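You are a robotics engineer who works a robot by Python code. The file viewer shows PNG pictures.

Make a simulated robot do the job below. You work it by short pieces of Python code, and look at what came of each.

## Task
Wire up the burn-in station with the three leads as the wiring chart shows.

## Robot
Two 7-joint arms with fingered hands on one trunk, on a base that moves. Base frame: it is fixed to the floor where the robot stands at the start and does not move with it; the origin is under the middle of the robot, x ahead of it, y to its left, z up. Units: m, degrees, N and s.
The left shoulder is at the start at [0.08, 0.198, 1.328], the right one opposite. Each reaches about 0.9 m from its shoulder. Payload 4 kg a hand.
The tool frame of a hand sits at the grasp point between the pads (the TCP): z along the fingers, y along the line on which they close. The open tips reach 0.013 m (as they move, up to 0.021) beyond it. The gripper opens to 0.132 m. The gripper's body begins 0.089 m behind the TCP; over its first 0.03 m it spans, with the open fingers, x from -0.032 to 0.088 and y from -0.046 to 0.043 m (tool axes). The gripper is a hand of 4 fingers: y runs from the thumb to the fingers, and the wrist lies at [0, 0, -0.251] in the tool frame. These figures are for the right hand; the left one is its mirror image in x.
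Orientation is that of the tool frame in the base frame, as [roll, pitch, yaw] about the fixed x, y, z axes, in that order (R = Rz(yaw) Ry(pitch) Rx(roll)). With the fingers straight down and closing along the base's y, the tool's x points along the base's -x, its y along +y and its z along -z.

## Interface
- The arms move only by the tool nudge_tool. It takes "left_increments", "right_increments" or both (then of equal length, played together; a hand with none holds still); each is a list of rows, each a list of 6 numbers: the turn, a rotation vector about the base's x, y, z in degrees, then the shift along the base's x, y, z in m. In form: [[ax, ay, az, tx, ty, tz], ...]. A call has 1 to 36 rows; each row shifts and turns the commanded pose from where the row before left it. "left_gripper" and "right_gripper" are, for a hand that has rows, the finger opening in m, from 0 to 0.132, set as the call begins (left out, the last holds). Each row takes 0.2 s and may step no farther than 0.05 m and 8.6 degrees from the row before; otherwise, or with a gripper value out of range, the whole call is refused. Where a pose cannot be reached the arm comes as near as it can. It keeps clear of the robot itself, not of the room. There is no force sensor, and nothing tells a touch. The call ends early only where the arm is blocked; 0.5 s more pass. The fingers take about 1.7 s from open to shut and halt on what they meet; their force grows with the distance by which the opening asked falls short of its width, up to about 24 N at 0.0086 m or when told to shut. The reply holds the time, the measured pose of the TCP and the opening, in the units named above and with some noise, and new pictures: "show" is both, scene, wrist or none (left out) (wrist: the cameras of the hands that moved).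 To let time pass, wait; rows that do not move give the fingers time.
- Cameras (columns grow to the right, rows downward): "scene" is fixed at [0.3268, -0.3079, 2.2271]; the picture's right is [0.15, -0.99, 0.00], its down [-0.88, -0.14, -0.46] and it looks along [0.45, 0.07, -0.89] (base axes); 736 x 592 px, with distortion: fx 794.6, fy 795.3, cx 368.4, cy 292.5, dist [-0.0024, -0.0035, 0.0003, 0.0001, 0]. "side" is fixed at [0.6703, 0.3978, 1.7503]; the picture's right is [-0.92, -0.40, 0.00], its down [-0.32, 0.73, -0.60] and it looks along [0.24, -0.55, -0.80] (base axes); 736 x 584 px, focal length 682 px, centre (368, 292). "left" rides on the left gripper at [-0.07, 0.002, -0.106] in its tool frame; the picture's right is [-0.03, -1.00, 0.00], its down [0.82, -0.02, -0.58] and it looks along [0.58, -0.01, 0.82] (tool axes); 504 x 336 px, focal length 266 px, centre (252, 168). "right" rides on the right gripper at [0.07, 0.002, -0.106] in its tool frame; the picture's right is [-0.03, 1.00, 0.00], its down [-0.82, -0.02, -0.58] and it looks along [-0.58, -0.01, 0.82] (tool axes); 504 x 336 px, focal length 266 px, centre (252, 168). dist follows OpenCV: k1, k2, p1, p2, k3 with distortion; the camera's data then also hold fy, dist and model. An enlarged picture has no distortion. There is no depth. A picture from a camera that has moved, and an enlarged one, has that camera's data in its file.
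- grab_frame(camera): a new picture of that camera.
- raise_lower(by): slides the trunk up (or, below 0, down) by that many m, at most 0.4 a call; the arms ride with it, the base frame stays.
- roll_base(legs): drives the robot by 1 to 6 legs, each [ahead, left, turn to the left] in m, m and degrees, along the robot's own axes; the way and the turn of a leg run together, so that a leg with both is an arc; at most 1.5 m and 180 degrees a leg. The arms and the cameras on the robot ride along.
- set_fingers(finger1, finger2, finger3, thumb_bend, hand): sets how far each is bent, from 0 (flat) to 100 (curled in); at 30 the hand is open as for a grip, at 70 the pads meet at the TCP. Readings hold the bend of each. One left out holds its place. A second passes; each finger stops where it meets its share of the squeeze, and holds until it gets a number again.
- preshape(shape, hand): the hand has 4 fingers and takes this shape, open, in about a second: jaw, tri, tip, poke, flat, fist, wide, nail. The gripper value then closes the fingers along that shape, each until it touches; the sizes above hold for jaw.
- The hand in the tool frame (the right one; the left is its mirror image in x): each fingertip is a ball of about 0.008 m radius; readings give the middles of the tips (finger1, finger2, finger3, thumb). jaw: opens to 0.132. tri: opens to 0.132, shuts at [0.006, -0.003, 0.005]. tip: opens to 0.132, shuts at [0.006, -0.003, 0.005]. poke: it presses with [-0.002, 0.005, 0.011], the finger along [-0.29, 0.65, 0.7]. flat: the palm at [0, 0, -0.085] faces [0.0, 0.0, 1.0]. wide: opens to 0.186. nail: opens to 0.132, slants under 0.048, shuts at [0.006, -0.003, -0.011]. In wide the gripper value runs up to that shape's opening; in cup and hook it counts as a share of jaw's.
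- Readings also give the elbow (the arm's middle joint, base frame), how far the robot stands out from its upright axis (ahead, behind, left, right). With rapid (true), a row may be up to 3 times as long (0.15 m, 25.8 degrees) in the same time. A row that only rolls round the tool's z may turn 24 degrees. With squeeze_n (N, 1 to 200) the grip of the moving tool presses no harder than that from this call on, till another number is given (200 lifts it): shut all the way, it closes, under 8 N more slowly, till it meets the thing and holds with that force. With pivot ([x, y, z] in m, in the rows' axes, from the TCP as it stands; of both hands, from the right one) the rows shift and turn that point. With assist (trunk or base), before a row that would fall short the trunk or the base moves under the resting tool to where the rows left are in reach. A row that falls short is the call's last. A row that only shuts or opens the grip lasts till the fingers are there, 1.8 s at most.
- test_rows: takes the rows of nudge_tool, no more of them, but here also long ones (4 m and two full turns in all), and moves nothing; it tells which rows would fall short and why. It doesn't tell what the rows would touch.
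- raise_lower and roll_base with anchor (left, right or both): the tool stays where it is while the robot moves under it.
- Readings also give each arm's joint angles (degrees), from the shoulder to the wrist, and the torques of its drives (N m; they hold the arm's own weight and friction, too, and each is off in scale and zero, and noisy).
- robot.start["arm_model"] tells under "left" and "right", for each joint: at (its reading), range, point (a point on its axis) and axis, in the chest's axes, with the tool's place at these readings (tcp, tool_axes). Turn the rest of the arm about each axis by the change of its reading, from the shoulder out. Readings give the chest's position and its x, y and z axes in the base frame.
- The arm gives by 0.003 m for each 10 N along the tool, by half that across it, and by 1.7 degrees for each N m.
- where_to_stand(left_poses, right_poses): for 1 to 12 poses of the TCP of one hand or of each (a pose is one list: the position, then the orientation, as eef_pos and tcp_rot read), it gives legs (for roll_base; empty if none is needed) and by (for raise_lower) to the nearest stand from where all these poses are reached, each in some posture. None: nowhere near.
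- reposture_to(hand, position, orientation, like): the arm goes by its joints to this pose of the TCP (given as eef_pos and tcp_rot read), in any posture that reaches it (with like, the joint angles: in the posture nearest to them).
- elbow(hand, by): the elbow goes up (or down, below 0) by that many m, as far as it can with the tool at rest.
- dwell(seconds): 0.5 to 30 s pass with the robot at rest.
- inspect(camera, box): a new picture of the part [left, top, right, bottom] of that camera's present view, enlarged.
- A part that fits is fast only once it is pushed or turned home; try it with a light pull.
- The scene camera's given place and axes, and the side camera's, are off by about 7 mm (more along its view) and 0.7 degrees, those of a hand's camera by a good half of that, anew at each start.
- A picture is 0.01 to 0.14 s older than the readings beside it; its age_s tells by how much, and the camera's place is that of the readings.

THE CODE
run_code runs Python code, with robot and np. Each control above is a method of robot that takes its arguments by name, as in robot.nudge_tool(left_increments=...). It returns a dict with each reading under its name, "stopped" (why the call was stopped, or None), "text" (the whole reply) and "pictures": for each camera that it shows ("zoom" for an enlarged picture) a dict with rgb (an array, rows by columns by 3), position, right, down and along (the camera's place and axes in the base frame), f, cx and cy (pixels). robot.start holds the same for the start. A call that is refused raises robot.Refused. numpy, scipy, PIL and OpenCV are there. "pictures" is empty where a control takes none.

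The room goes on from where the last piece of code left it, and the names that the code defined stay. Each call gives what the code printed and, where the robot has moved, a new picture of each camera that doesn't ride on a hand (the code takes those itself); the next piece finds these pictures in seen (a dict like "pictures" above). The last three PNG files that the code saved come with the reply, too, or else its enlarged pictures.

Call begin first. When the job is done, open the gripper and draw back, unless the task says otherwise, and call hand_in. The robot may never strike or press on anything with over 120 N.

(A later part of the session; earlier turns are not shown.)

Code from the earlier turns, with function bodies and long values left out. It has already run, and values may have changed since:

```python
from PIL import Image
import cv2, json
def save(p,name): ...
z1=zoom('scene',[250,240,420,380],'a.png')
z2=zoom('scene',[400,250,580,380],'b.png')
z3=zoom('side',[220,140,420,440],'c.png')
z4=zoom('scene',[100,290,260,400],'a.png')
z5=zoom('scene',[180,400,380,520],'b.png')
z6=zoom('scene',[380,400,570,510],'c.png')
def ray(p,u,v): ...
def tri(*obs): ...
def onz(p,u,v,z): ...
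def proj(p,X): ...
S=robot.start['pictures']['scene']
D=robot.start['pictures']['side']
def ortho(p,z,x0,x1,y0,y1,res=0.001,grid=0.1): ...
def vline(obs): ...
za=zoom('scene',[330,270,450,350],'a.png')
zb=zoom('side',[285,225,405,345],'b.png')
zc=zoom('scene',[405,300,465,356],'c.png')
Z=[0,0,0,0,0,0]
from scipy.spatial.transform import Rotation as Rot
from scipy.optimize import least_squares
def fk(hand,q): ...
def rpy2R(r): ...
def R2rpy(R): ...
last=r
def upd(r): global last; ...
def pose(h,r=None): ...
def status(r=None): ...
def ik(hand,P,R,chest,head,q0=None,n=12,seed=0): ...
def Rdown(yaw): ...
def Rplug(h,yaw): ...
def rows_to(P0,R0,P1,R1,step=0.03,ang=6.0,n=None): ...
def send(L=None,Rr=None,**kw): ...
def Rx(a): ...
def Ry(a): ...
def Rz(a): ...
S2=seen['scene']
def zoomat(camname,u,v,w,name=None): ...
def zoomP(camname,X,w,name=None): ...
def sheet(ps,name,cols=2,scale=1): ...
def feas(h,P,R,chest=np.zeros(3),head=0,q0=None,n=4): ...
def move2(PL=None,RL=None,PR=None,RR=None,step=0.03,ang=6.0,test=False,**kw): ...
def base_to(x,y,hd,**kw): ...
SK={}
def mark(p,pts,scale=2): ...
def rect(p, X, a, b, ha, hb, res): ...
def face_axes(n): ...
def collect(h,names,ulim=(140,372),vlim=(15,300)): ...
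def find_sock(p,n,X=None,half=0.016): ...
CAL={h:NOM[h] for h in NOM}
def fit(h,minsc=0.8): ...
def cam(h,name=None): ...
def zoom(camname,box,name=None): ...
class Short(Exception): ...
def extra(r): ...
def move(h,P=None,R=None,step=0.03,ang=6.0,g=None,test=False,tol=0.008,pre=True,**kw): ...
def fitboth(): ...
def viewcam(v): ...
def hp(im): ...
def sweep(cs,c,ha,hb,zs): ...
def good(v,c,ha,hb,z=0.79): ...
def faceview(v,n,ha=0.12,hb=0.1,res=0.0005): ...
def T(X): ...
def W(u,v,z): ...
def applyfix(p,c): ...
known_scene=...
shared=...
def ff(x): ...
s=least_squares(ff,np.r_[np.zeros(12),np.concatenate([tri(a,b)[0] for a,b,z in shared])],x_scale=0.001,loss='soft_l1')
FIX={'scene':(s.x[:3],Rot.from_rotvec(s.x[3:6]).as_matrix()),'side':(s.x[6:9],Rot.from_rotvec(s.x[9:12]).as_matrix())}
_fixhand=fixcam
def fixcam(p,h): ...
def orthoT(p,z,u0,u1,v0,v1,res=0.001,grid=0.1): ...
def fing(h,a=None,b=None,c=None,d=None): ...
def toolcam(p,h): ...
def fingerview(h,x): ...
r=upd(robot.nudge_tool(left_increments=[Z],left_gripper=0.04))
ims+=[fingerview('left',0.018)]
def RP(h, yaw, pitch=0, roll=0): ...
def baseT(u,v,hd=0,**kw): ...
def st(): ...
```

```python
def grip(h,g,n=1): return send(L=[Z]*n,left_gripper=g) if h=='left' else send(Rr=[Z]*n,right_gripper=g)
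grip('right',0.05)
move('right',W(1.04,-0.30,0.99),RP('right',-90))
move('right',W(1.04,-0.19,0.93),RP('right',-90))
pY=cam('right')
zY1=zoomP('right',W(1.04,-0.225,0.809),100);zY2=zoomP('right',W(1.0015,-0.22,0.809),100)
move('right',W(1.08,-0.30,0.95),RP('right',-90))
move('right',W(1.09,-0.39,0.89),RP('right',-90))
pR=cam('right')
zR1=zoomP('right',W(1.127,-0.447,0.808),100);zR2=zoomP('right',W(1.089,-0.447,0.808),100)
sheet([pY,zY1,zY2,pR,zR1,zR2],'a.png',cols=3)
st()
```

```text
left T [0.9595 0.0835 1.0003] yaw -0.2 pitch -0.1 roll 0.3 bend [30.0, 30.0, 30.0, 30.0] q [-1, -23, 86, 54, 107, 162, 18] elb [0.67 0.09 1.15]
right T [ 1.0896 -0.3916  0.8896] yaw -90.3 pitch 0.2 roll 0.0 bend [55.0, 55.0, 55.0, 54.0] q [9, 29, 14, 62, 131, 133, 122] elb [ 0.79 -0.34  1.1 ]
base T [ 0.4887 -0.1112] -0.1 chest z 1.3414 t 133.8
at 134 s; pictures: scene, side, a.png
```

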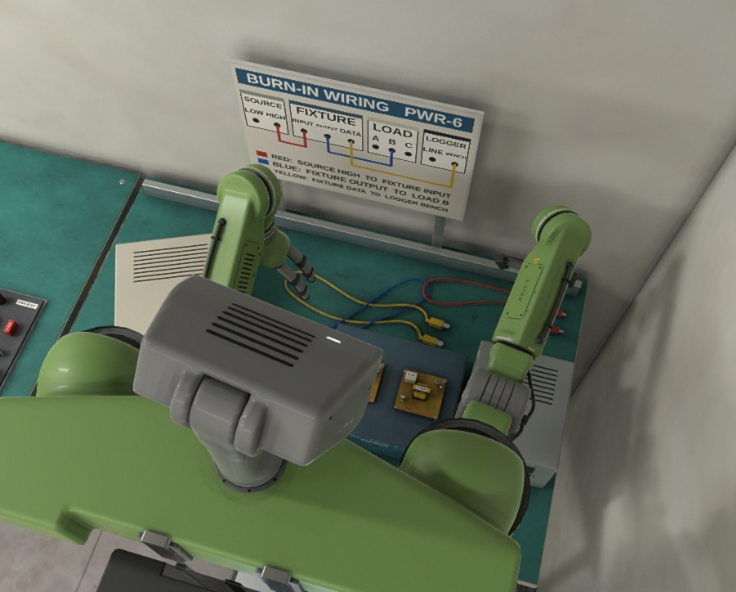

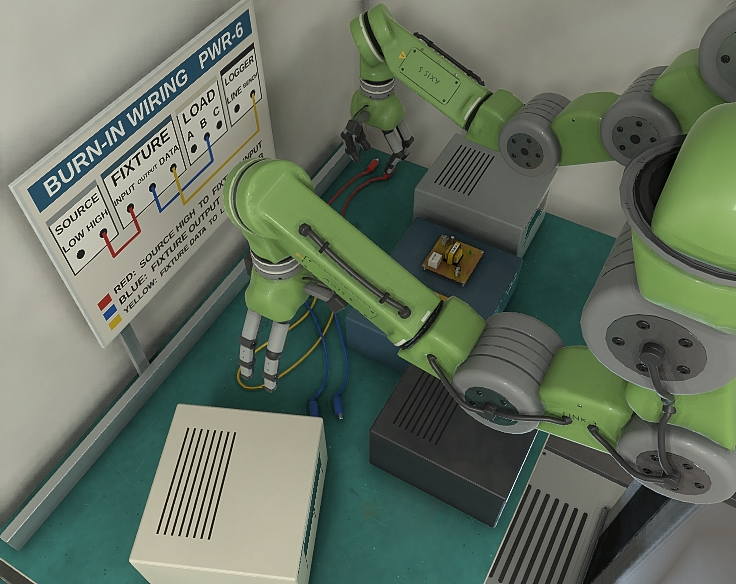

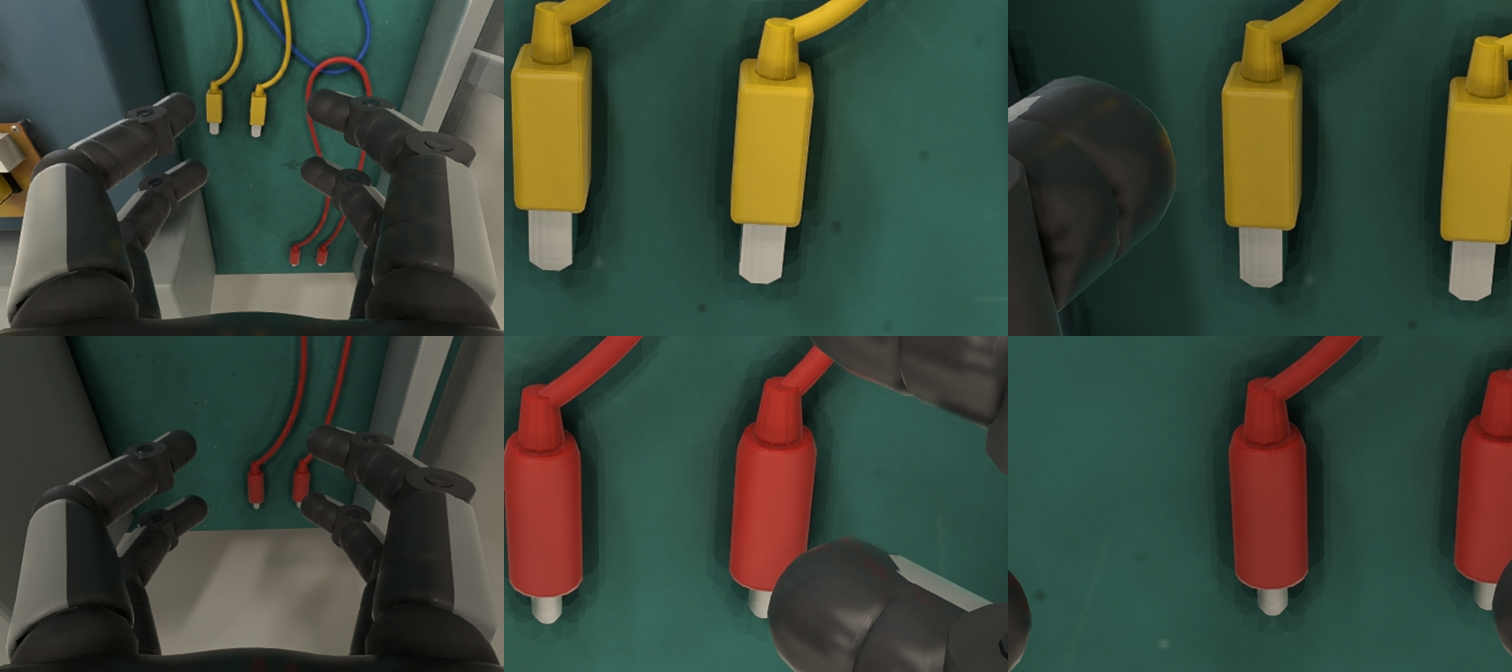

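```python
def topview(p,u,v,z,yaw=0,ha=0.02,hb=0.035,res=0.0001,grid=0.005):
    # picture up = heading yaw (table frame); ticks in mm
    f=Rz(yaw-6.2)@np.array([1.,0,0]);rt=Rz(yaw-6.2)@np.array([0,-1.,0])
    im=np.ascontiguousarray(rect(p,W(u,v,z),rt,-f,ha,hb,res));H,Wd=im.shape[:2];o=im.copy()
    for k in np.arange(-0.1,0.1001,grid):
        c=int(round((ha+k)/res));r=int(round((hb-k)/res));col=(255,255,255) if abs(k)<1e-6 else (255,0,255)
        cv2.line(o,(c,0),(c,H),col,1);cv2.line(o,(0,r),(Wd,r),col,1)
    im=cv2.addWeighted(im,0.7,o,0.3,0)
    for k in np.arange(-0.1,0.1001,grid):
        c=int(round((ha+k)/res));r=int(round((hb-k)/res))
        cv2.putText(im,'%d'%round(k*1000),(c-8,12),0,0.4,(255,255,0),1);cv2.putText(im,'%d'%round(k*1000),(2,r+4),0,0.4,(255,255,0),1)
    return im
z2f=fixcam(z2,'scene');zcf=fixcam(zc,'scene')
sheet([topview(zR2,1.089,-0.442,0.8075,-90,0.015),topview(z2f,1.089,-0.442,0.8075,-90,0.015),topview(zR1,1.127,-0.443,0.8075,-90,0.015),topview(zY1,1.0414,-0.22,0.815,-90,0.015),topview(zcf,1.0414,-0.22,0.815,-90,0.015)],'a.png',cols=5)
```

```text
at 134 s; pictures: a.png
```

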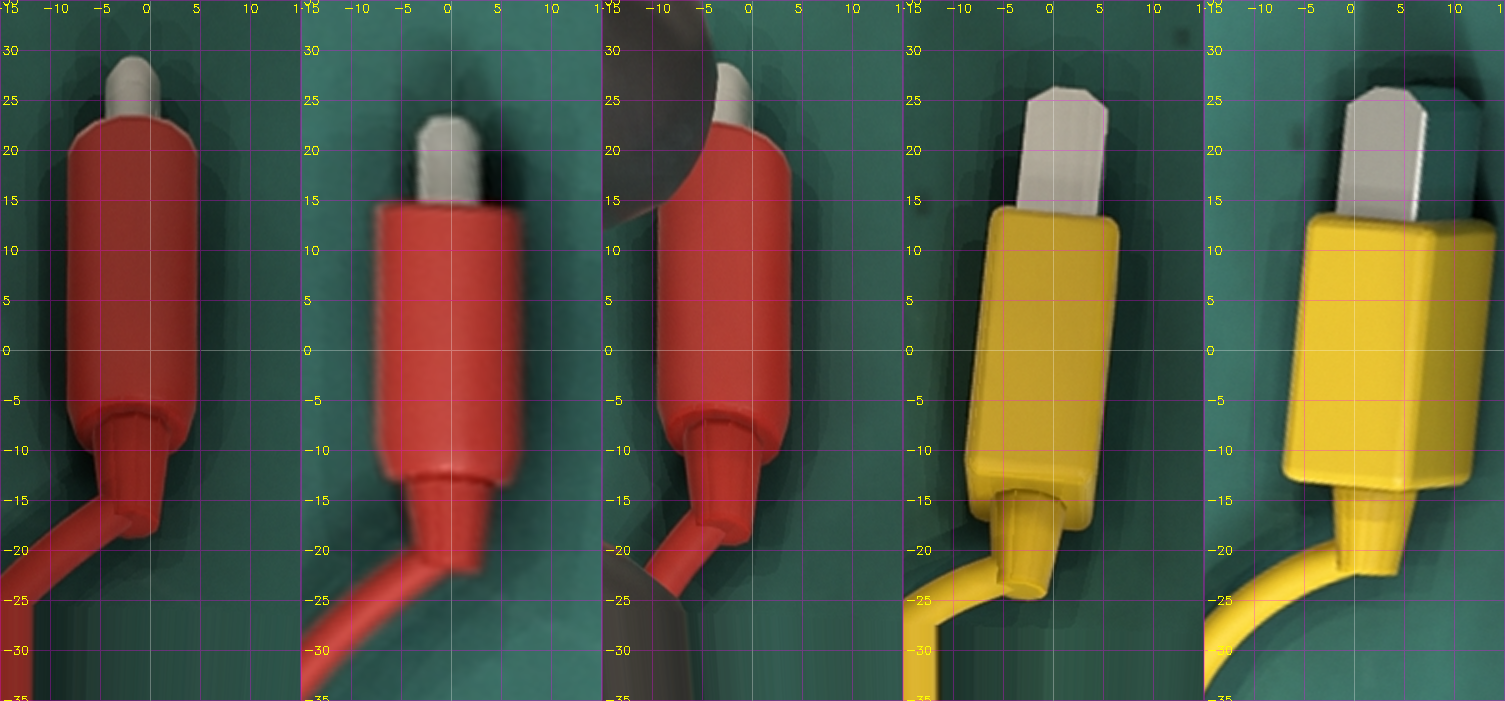

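```python
def settle(t=0.5): return upd(robot.dwell(seconds=t))
def prep(h,b=64):
    upd(robot.preshape(shape='nail',hand=h))
    grip(h,0.004);settle(1.0)
    upd(robot.set_fingers(hand=h,finger2=b,finger3=b));r=settle(1.0)
    print(h,r[h+'_bend'],np.array(r[h+'_fingertips']).round(4).tolist())
def pinchpt(h): return np.array([-0.018 if h=='right' else 0.018,0,0.005])
def goG(h,G,yaw,pitch=0,roll=0,pt=None,**kw):
    # put the pinch point (or tool point pt) at G (table frame)
    R=RP(h,yaw,pitch,roll);pt=pinchpt(h) if pt is None else pt
    return move(h,W(*G)-R@pt,R,**kw)
def nowG(h,pt=None):
    P,R=pose(h);return T(P+R@(pinchpt(h) if pt is None else pt))
upd(robot.raise_lower(by=-0.04))
move('right',W(1.09,-0.41,0.90),RP('right',-90))
prep('right')
goG('right',[1.091,-0.4455,0.845],-90)
zA=zoomP('right',W(1.091,-0.447,0.808),130);pA=cam('right')
print(nowG('right'))
sheet([topview(zA,1.089,-0.442,0.8075,-90,0.02),mark(pA,{},2)],'a.png')
st()
```

```text
right [74.0, 64.0, 64.0, 60.0] [[0.018, 0.0103, -0.0115], [-0.0181, 0.0181, 0.0066], [-0.0176, -0.0177, 0.0055], [0.0182, -0.0094, -0.0111]]
[ 1.0892 -0.4451  0.8422]
left T [0.9591 0.0829 0.9601] yaw -0.2 pitch -0.1 roll 0.3 bend [30.0, 30.0, 30.0, 30.0] q [-1, -23, 86, 54, 107, 162, 18] elb [0.67 0.09 1.1 ]
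right T [ 1.0893 -0.4271  0.8472] yaw -90.3 pitch 0.1 roll 0.2 bend [74.0, 64.0, 64.0, 60.0] q [13, 31, 12, 62, 132, 131, 119] elb [ 0.79 -0.36  1.06]
base T [ 0.4887 -0.1112] -0.1 chest z 1.2996 t 146.2
at 146 s; pictures: scene, side
```

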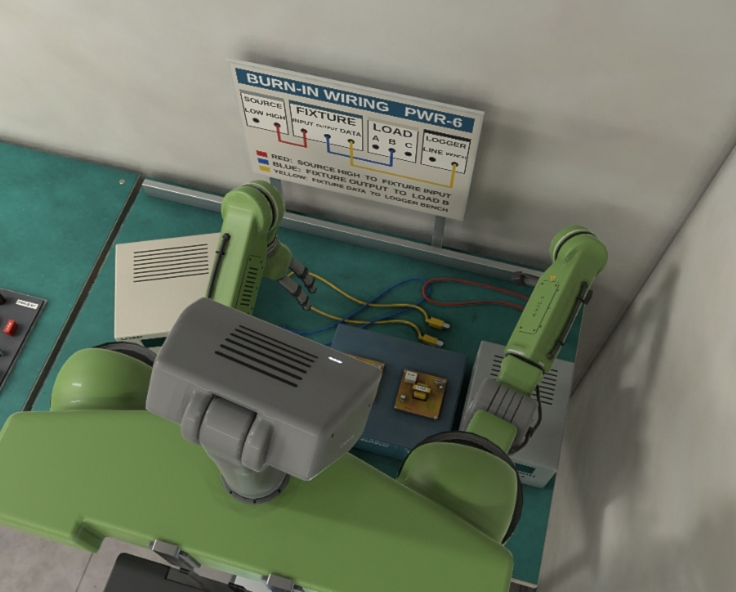

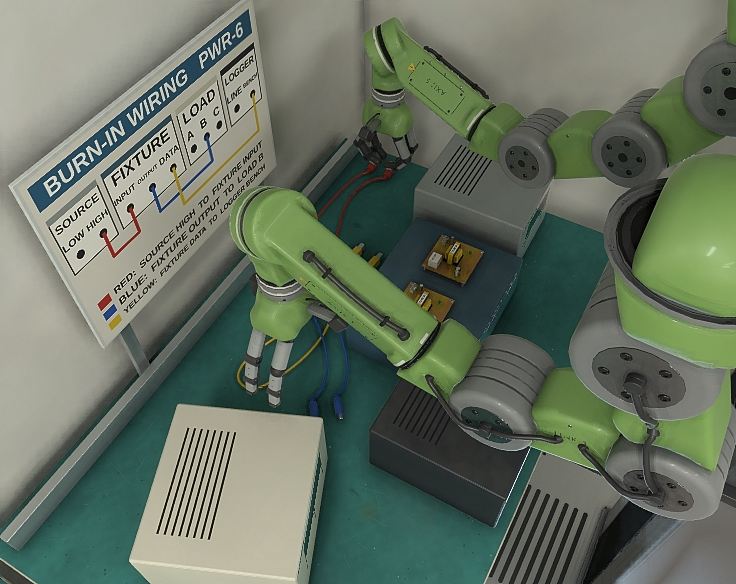

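View /workdir/runs/start0/a.png

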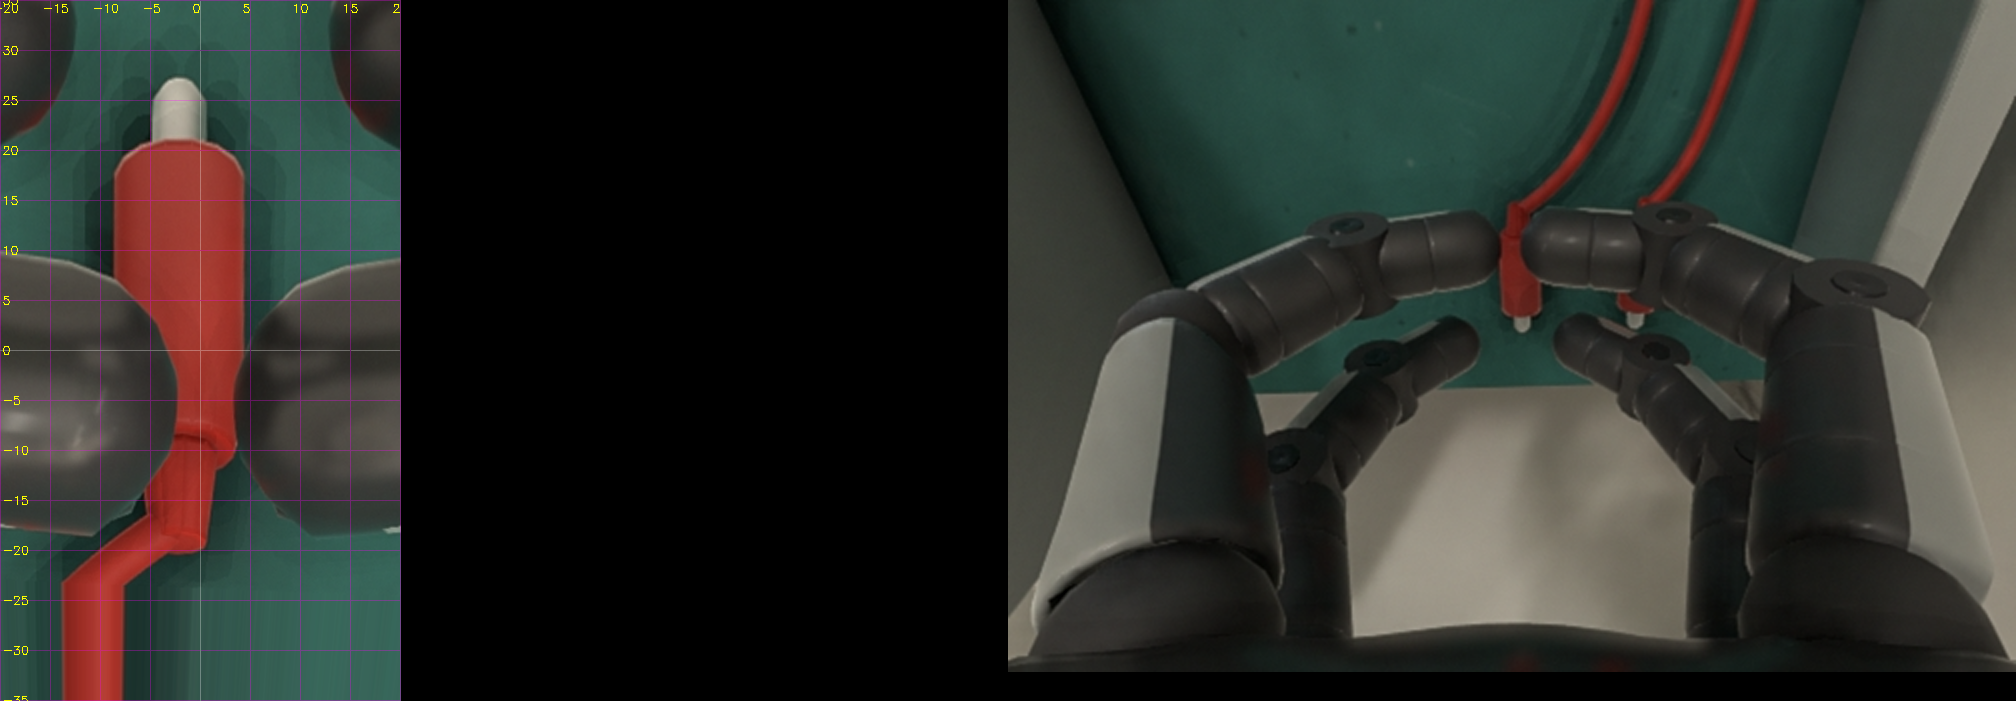

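```python
def fine(h,G,yaw,pitch=0,roll=0,pt=None,tolp=0.0006,n=3,**kw):
    for i in range(n):
        goG(h,G,yaw,pitch,roll,pt=pt,**kw)
        e=nowG(h,pt)-G
        if np.abs(e).max()<tolp:break
    return e
def cmask(im,col):
    im=im.astype(np.float32);r,g,b=im[...,0],im[...,1],im[...,2]
    if col=='red':return (r>1.6*g)&(r>45)
    if col=='blue':return (b>1.35*g)&(b>40)
    if col=='yellow':return (r>1.0*g)&(g>1.8*b)&(r>50)
    if col=='metal':
        mx=im.max(2);mn=im.min(2);return (mx-mn<0.2*mx)&(mx>105)
def measure_round(p,u,v,z,yaw,col):
    res=0.0001;ha=0.015;hb=0.035
    f=Rz(yaw-6.2)@np.array([1.,0,0]);rt=Rz(yaw-6.2)@np.array([0,-1.,0])
    im=rect(p,W(u,v,z),rt,-f,ha,hb,res);m=cmask(im,col)
    w=m.sum(1);rows=np.where((w>120)&(w<150))[0]
    cx=np.array([np.where(m[r])[0].mean() for r in rows]);k=np.polyfit(rows,cx,1)
    c0=int(np.polyval(k,rows.min()));top=np.where(m[:,c0-10:c0+10].mean(1)>0.5)[0].min()
    pm=cmask(im,'metal');pm[top:]=False;pm[:max(top-130,0)]=False;pm[:,:c0-40]=False;pm[:,c0+40:]=False
    tr=np.where(pm.sum(1)>10)[0].min()
    pt=lambda r:T(W(u,v,z)+f*(hb-r*res)+rt*(np.polyval(k,r)*res-ha))
    return dict(tip=pt(tr),rim=pt(top),yaw=round(yaw+np.degrees(np.arctan(k[0])),1),w=np.median(w[rows])*0.1,n=len(rows))
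print(measure_round(zR2,1.089,-0.442,0.8075,-90,'red'));print(measure_round(zA,1.089,-0.442,0.8075,-90,'red'))
for z in(0.835,0.825,0.817):
    print(fine('right',[1.091,-0.444,z],-90))
    zB=zoomP('right',W(1.091,-0.447,0.808),130)
    print(measure_round(zB,1.089,-0.442,0.8075,-90,'red'))
sheet([mark(cam('right'),{},1),zB],'a.png')
```

```text
{'tip': array([ 1.0908, -0.4713,  0.8075]), 'rim': array([ 1.0908, -0.4654,  0.8075]), 'yaw': np.float64(-90.3), 'w': np.float64(13.100000000000001), 'n': 275}
{'tip': array([ 1.0913, -0.4692,  0.8075]), 'rim': array([ 1.0912, -0.463 ,  0.8075]), 'yaw': np.float64(-89.5), 'w': np.float64(13.0), 'n': 117}
[ 0.002  -0.0013  0.0006]
{'tip': array([ 1.0899, -0.4682,  0.8075]), 'rim': array([ 1.0901, -0.4621,  0.8075]), 'yaw': np.float64(-91.7), 'w': np.float64(12.9), 'n': 193}
[-0.0003 -0.0001 -0.    ]
{'tip': array([ 1.0886, -0.4676,  0.8075]), 'rim': array([ 1.0886, -0.4619,  0.8075]), 'yaw': np.float64(-90.8), 'w': np.float64(12.9), 'n': 237}
[-0.0005  0.002   0.0003]
{'tip': array([ 1.0899, -0.4676,  0.8075]), 'rim': array([ 1.09  , -0.462 ,  0.8075]), 'yaw': np.float64(-90.8), 'w': np.float64(12.8), 'n': 220}
at 151 s; pictures: scene, side, a.png
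```

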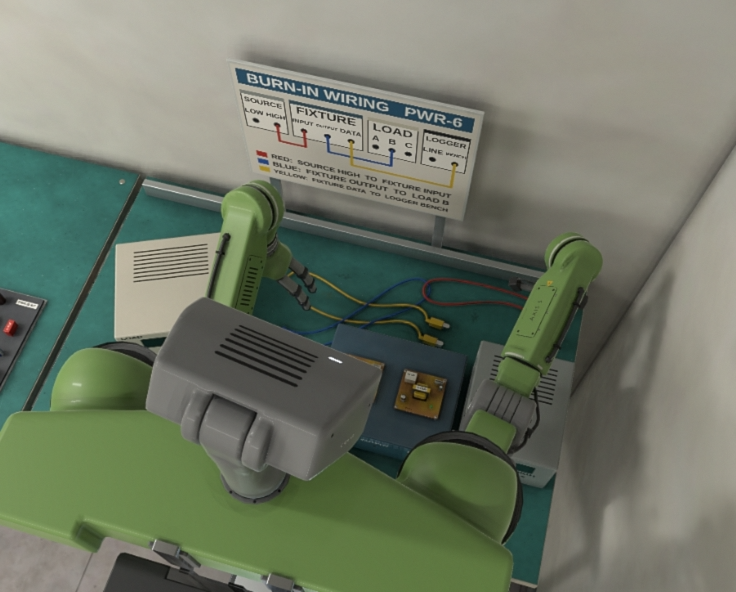

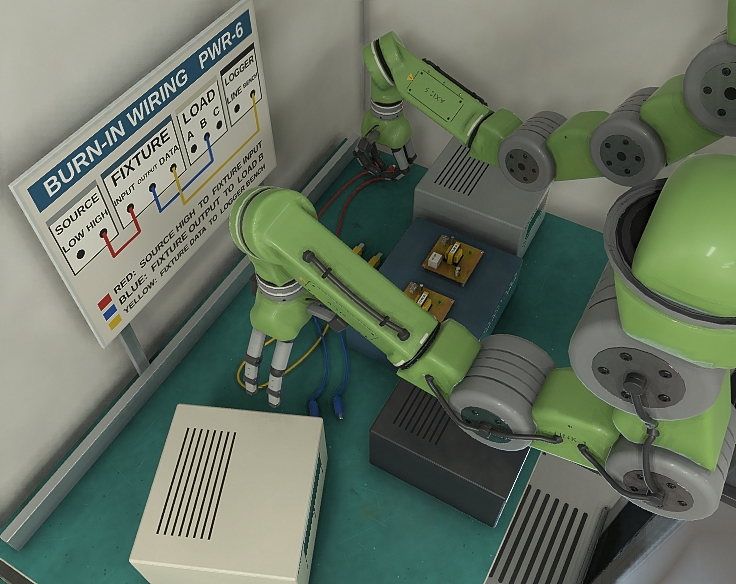

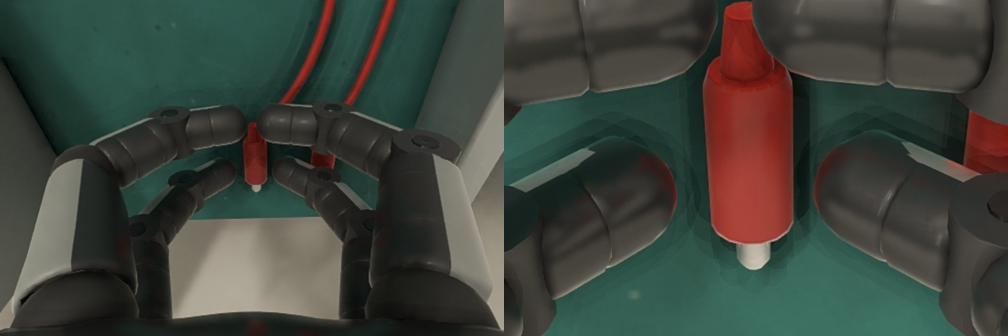

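```python
def shift(h,d,step=0.01,**kw):
    # dead-reckoned shift in the table frame
    d=W(*d);n=max(1,int(np.ceil(np.linalg.norm(d)/step)));rows=[[0.,0.,0.]+list(map(float,d/n))]*n
    return send(L=rows,**kw) if h=='left' else send(Rr=rows,**kw)
shift('right',[0,0,0.03])
obs=[];pics=[];cum=np.zeros(3)
for d in([0,0,0],[0,0.05,0],[-0.03,0,0],[0,0,0.03],[0,-0.11,0],[0.04,0,0],[-0.01,0.06,-0.03]):
    shift('right',d,0.02);cum+=d;a=nowG('right');settle();b=nowG('right')
    z=zoomP('right',W(1.09,-0.455,0.808),100);pics.append((z,cam('right')))
    print(a-cum,b-cum)
sheet([topview(z,1.09,-0.455,0.8075,-90,0.011,0.025) for z,p in pics],'a.png',cols=7)
```

```text
[ 1.0902 -0.4417  0.8483] [ 1.0902 -0.4418  0.8483]
[ 1.0877 -0.4428  0.8476] [ 1.0879 -0.4432  0.8476]
[ 1.0899 -0.4445  0.8468] [ 1.0896 -0.4446  0.8473]
[ 1.0902 -0.4427  0.8492] [ 1.0901 -0.4427  0.8489]
[ 1.0915 -0.4439  0.8471] [ 1.0914 -0.4438  0.847 ]
[ 1.0923 -0.4422  0.8462] [ 1.0923 -0.4422  0.8462]
[ 1.092  -0.4404  0.8469] [ 1.092  -0.4406  0.847 ]
at 163 s; pictures: scene, side, a.png
```

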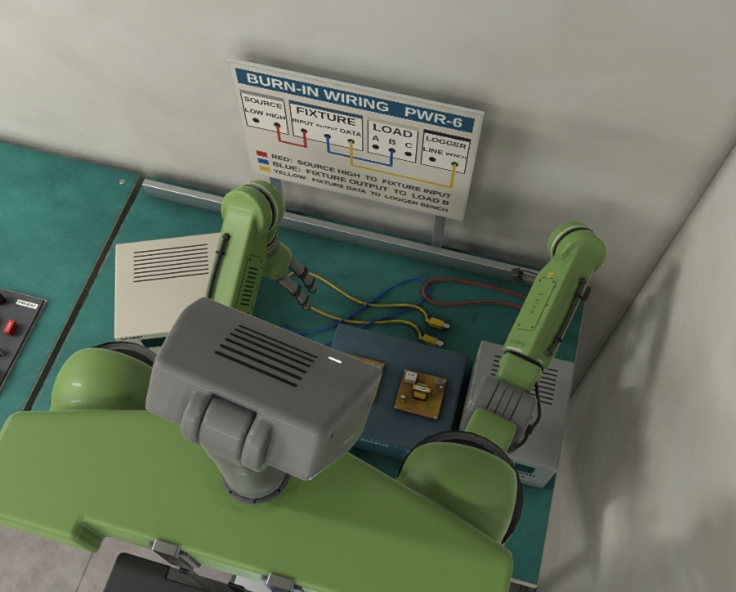

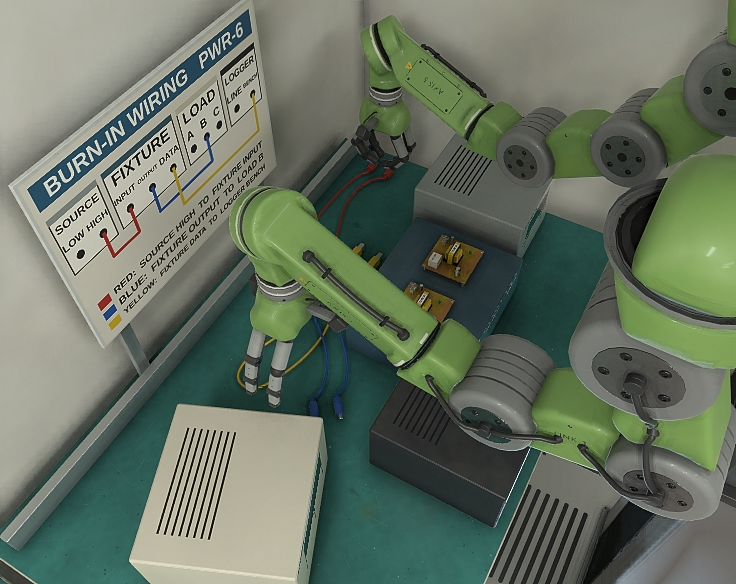

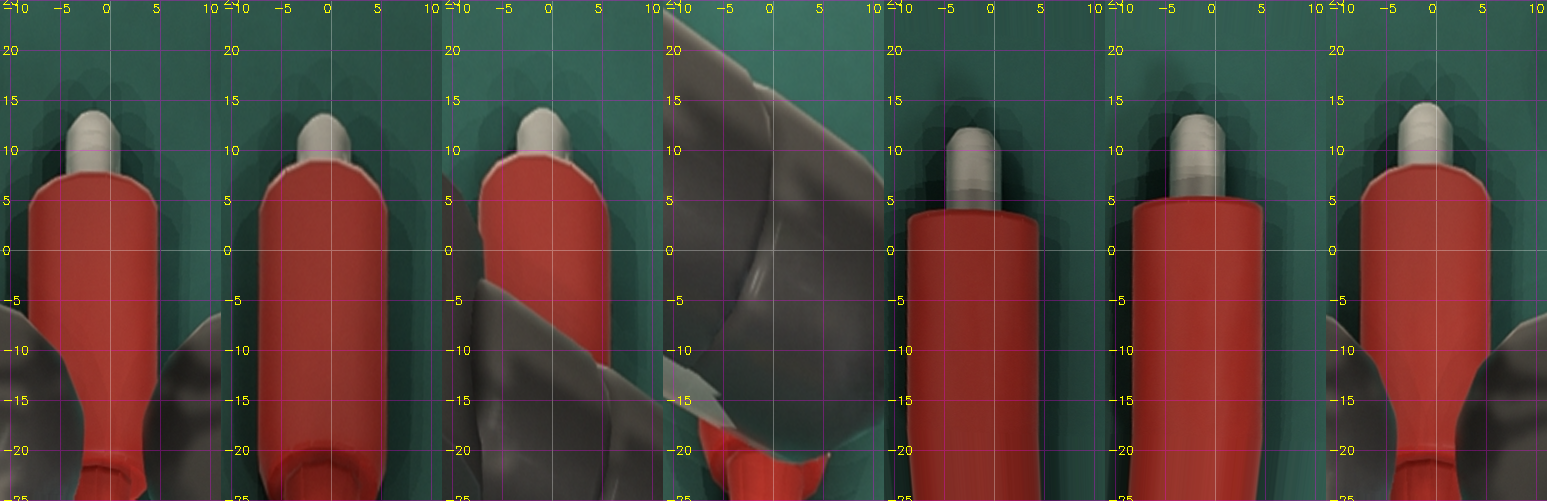

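```python
def tips(h): return np.array(last[h+'_fingertips'])[1:3].round(4).tolist()
def tq(h): return np.array(last[h+'_joint torques'])
goG('right',[1.091,-0.4432,0.822],-90,step=0.01);print(nowG('right'),tq('right'))
goG('right',[1.091,-0.4432,0.813],-90,step=0.005);print(nowG('right'),tq('right'),tips('right'))
for i in range(2):
    shift('right',[0,0,-0.0018]);print(nowG('right'),tq('right'),tips('right'))
def handzoom(h,w=130,X=None):
    p=cam(h);X=pinchpt(h)*np.array([1.3,1,1]) if X is None else X
    u,v=proj(toolcam(p,h),X);return zoomat(h,u,v,w)
zB=handzoom('right');print(measure_round(zB,1.089,-0.442,0.8075,-90,'red'))
sheet([zB,zoomP('side',W(*nowG('right')),120)],'a.png')
```

```text
[ 1.09   -0.4449  0.8229] [ 0.86 16.64 11.21  6.09  0.15 -0.05  0.02]
[ 1.0908 -0.4412  0.8131] [ 0.24 17.   10.98  5.9   0.15 -0.07  0.03] [[-0.0181, 0.0181, 0.0066], [-0.0176, -0.0177, 0.0055]]
[ 1.0904 -0.4423  0.8107] [ 0.48 16.59 10.99  6.11  0.09 -0.08  0.03] [[-0.0181, 0.0181, 0.0066], [-0.0176, -0.0177, 0.0055]]
[ 1.0912 -0.442   0.8093] [ 0.39 17.56 10.87  5.57  0.08 -0.08  0.05] [[-0.0181, 0.0181, 0.0066], [-0.0176, -0.0177, 0.0055]]
{'tip': array([ 1.0908, -0.4676,  0.8075]), 'rim': array([ 1.0909, -0.4623,  0.8075]), 'yaw': np.float64(-90.7), 'w': np.float64(12.9), 'n': 210}
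at 166 s; pictures: scene, side, a.png
```

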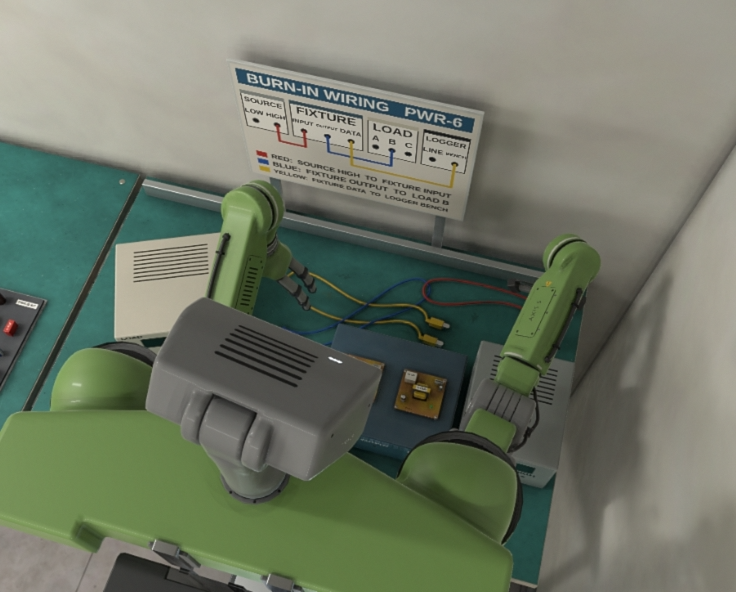

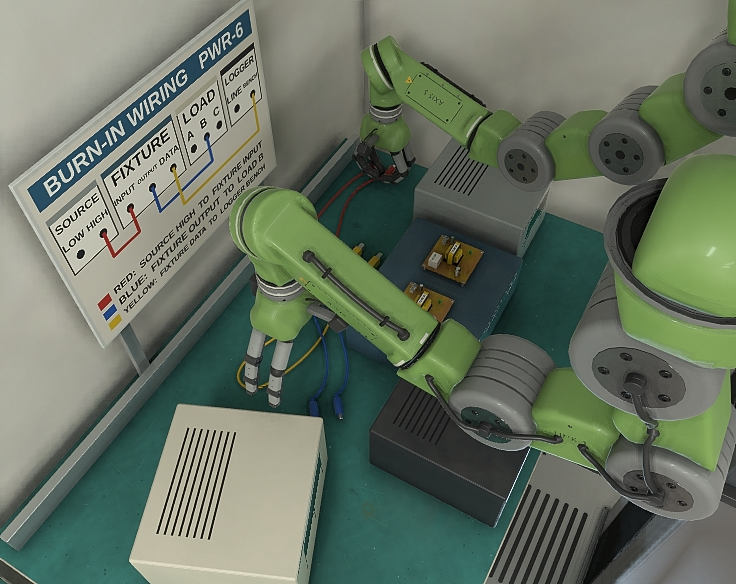

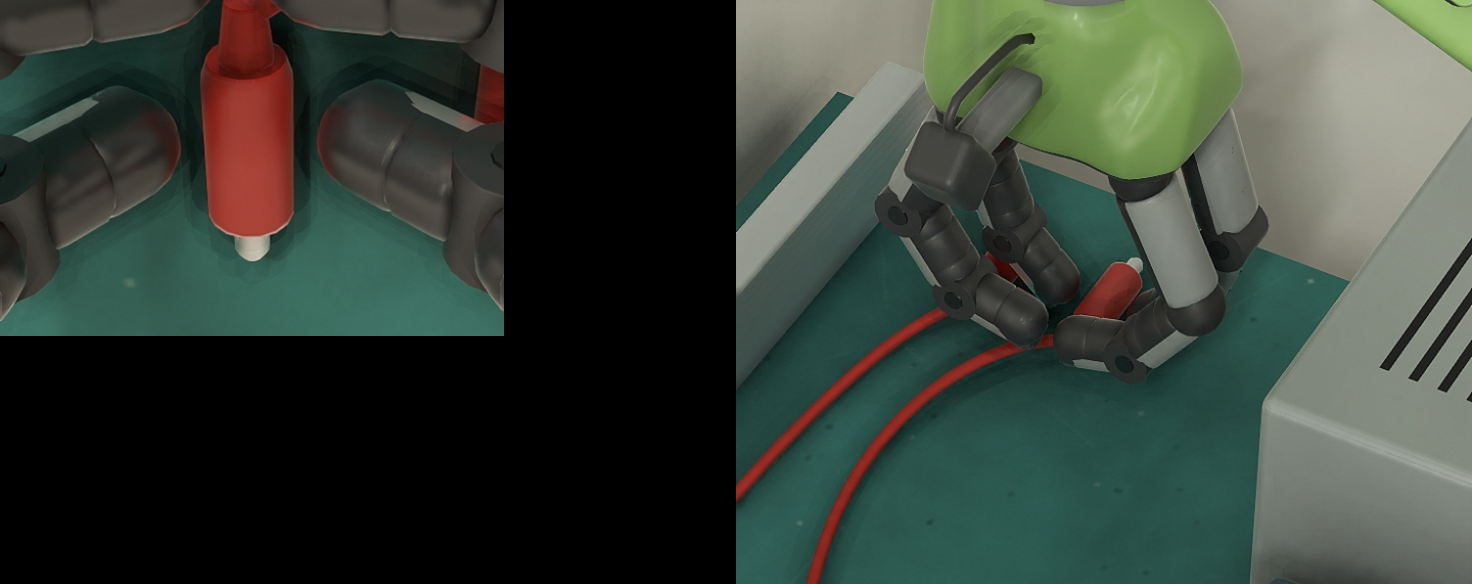

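```python
def patchshift(a,b,box):
    l,t,r_,bt=box;A=np.asarray(a['rgb']).astype(np.float32).mean(2);B=np.asarray(b['rgb']).astype(np.float32).mean(2)
    m=25;t0=max(t-m,0);l0=max(l-m,0)
    sc=cv2.matchTemplate(B[t0:bt+m,l0:r_+m],A[t:bt,l:r_],cv2.TM_CCOEFF_NORMED);j,i=np.unravel_index(sc.argmax(),sc.shape)
    def sub(v,k):
        if 0<k<len(v)-1: return k+0.5*(v[k-1]-v[k+1])/(v[k-1]-2*v[k]+v[k+1])
        return k
    return np.round([sub(sc[j],i)+l0-l,sub(sc[:,i],j)+t0-t,sc.max()],2)
for i in range(2):
    shift('right',[0,0,-0.001]);z=handzoom('right')
    print(nowG('right'),tq('right'),tips('right'),'plug',patchshift(zB,z,(200,200,305,275)),'tipL',patchshift(zB,z,(100,80,190,200)))
```

```text
[ 1.0903 -0.4431  0.8094] [ 0.8  15.3  10.01  5.13 -0.11  0.13 -0.01] [[-0.0186, 0.0174, 0.0055], [-0.0179, -0.0179, 0.0053]] plug [0.54 0.54 0.98] tipL [-2.75  3.79  0.91]
[ 1.0908 -0.443   0.8092] [ 0.44 14.85  8.64  3.98  0.34 -0.04  0.05] [[-0.0179, 0.0175, 0.0047], [-0.0179, -0.0179, 0.0053]] plug [-1.69 -1.67  0.99] tipL [-3.05  1.22  0.94]
at 168 s; pictures: scene, side, 369_zoom.png, 372_zoom.png
```

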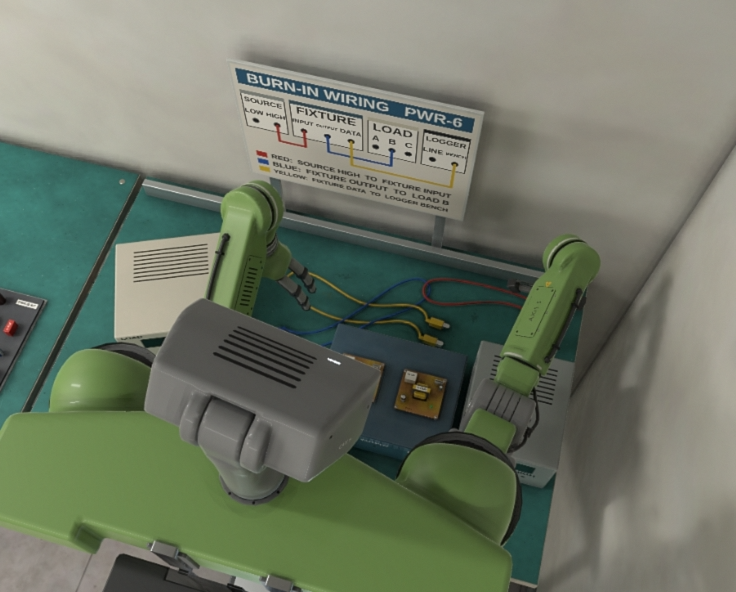

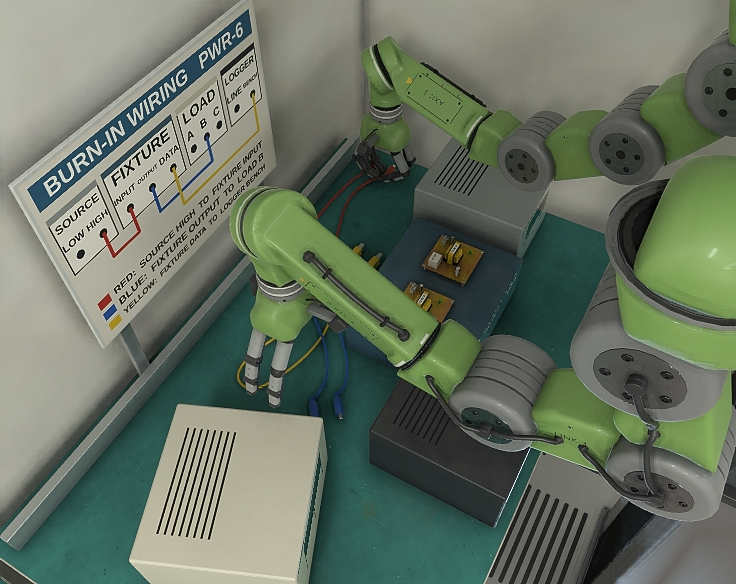

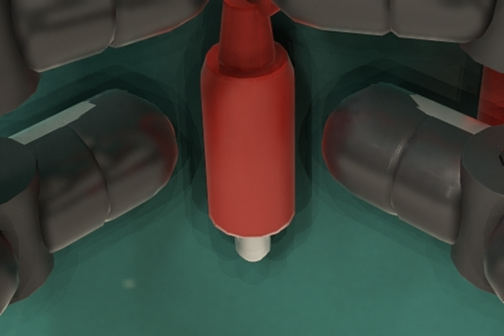

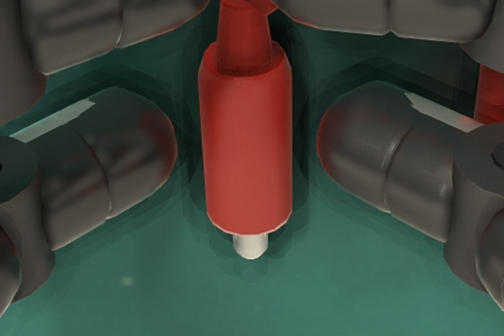

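```python
shift('right',[0,0,0.002]);print(nowG('right'),tq('right'))
def pinch(h,b=71):
    upd(robot.set_fingers(hand=h,finger2=b,finger3=b));r=settle(0.7)
    print('pinch',h,r[h+'_bend'],tips(h),tq(h))
pinch('right');g0=handzoom('right');print(nowG('right'),measure_round(g0,1.089,-0.442,0.8075,-90,'red'))
shift('right',[0,0,0.03],0.008);g1=handzoom('right');print(nowG('right'),tips('right'))
sheet([g0,g1,zoomP('side',W(*nowG('right')),120)],'a.png',cols=3,scale=0.7)
```

```text
[ 1.0914 -0.4435  0.811 ] [ 0.78 15.56  9.37  4.33 -0.01 -0.21 -0.05]
pinch right [74.0, 66.0, 69.0, 57.0] [[-0.0186, 0.0141, 0.0061], [-0.0177, -0.0101, 0.0059]] [ 0.76 15.11  9.43  4.6   0.07 -0.09 -0.02]
[ 1.0918 -0.4438  0.8106] {'tip': array([ 1.0935, -0.4694,  0.8075]), 'rim': array([ 1.0935, -0.464 ,  0.8075]), 'yaw': np.float64(-90.4), 'w': np.float64(12.9), 'n': 174}
[ 1.0899 -0.4436  0.8383] [[-0.0184, 0.0168, 0.0069], [-0.018, -0.007, 0.005]]
at 172 s; pictures: scene, side, a.png
```

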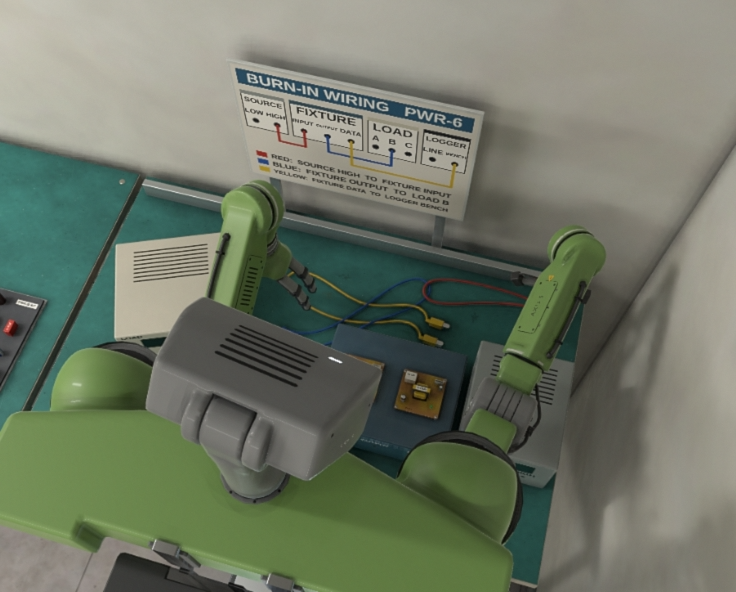

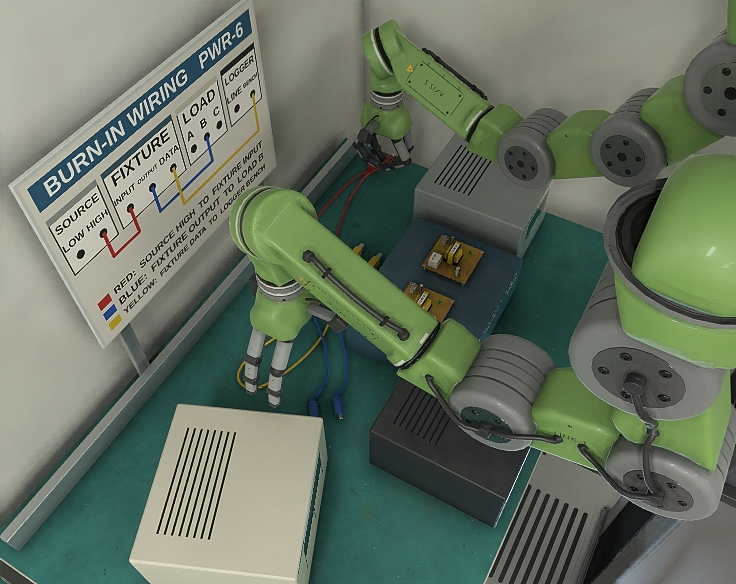

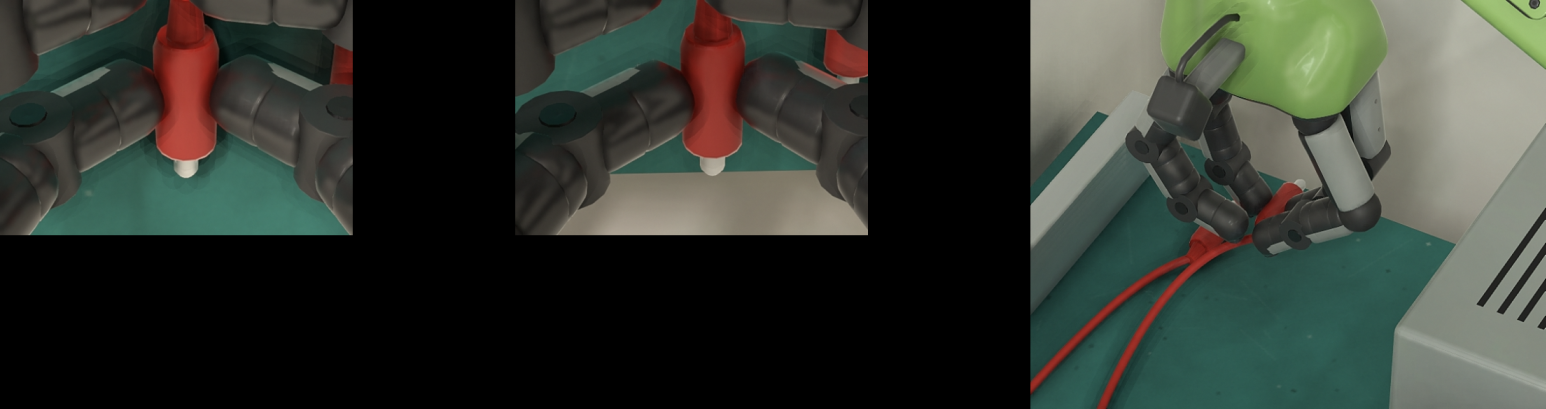

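```python
ims=[g1]
settle(3);ims.append(handzoom('right'));print(tips('right'),last['right_bend'])
shift('right',[0,0.03,0.12],0.02);ims.append(handzoom('right'));print(tips('right'),last['right_bend'])
settle(3);ims.append(handzoom('right'));print(tips('right'),last['right_bend'])
for z in ims[1:]:print(patchshift(g1,z,(235,195,330,255)))
sheet(ims,'a.png',cols=4,scale=0.75)
```

```text
[[-0.0184, 0.0168, 0.0069], [-0.018, -0.007, 0.005]] [74.0, 64.0, 70.0, 57.0]
[[-0.0184, 0.0168, 0.0069], [-0.018, -0.007, 0.005]] [74.0, 64.0, 70.0, 57.0]
[[-0.0184, 0.0168, 0.0069], [-0.018, -0.007, 0.005]] [74.0, 64.0, 70.0, 57.0]
[0.01 0.05 1.  ]
[25.   -2.89  0.31]
[25.   -2.77  0.31]
at 180 s; pictures: scene, side, a.png
```

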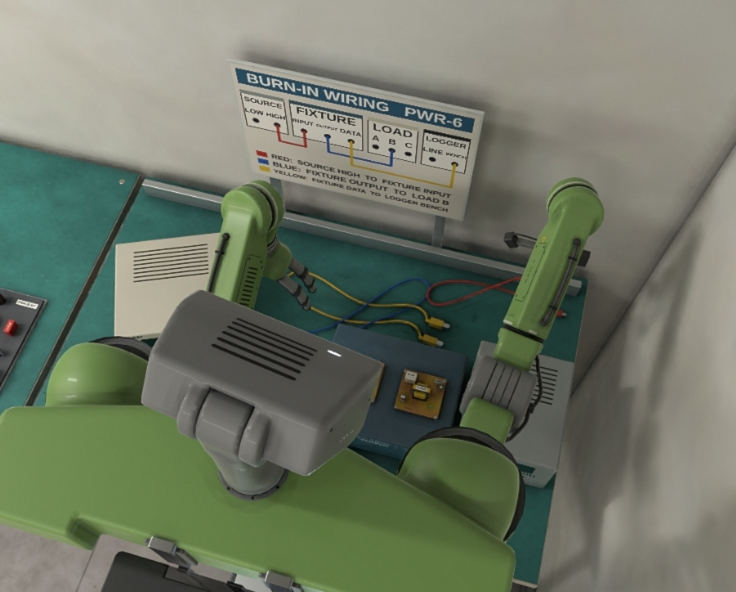

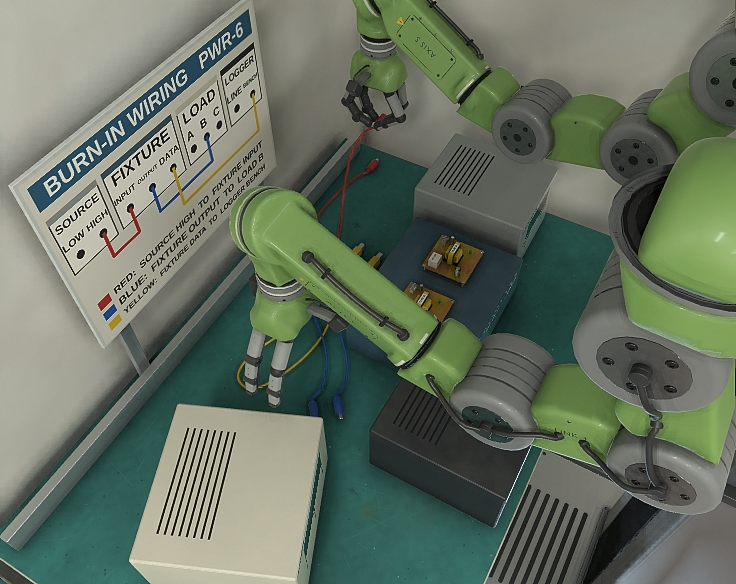

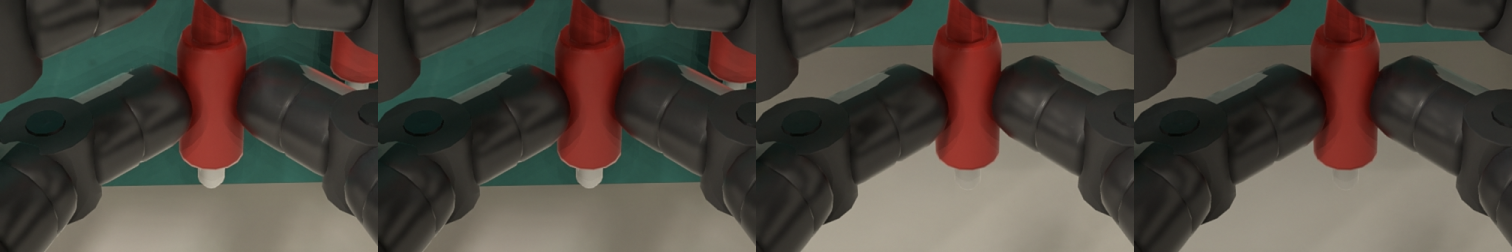

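```python
goG('right',[1.05,-0.40,0.975],-100,step=0.02)
goG('right',[0.89,-0.39,0.965],-105,step=0.02)
print(nowG('right'),tq('right'));st()
goG('right',[0.89,-0.39,0.945],-105,step=0.01);print(nowG('right'),tq('right'))
for i in range(3):
    shift('right',[0,0,-0.002]);print(nowG('right'),tq('right'))
sheet([handzoom('right'),cam('right')],'a.png')
```

```text
Traceback (most recent call last):
  File "code38", line 3, in <module>
    goG('right',[0.89,-0.39,0.965],-105,step=0.02)
    ~~~^^^^^^^^^^^^^^^^^^^^^^^^^^^^^^^^^^^^^^^^^^^
  File "code31", line 12, in goG
    return move(h,W(*G)-R@pt,R,**kw)
  File "code22", line 11, in move
    if 'fall short' in t['text']: raise Short(t['text'])
                                  ^^^^^^^^^^^^^^^^^^^^^^
Short: right hand would fall short: row 8 (row 8: the arm would meet the robot's body; short by 0.006 m and 0.0 degrees; the last pose is in reach with the trunk moved by 0.05 m; with assist the robot looks for a place from which the rows are in reach)
right fingertips at the last pose, as now bent (base frame): [[0.865, -0.451, 0.982], [0.858, -0.487, 0.963], [0.836, -0.479, 0.965], [0.846, -0.444, 0.982]]
at 182 s; pictures: scene, side
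```

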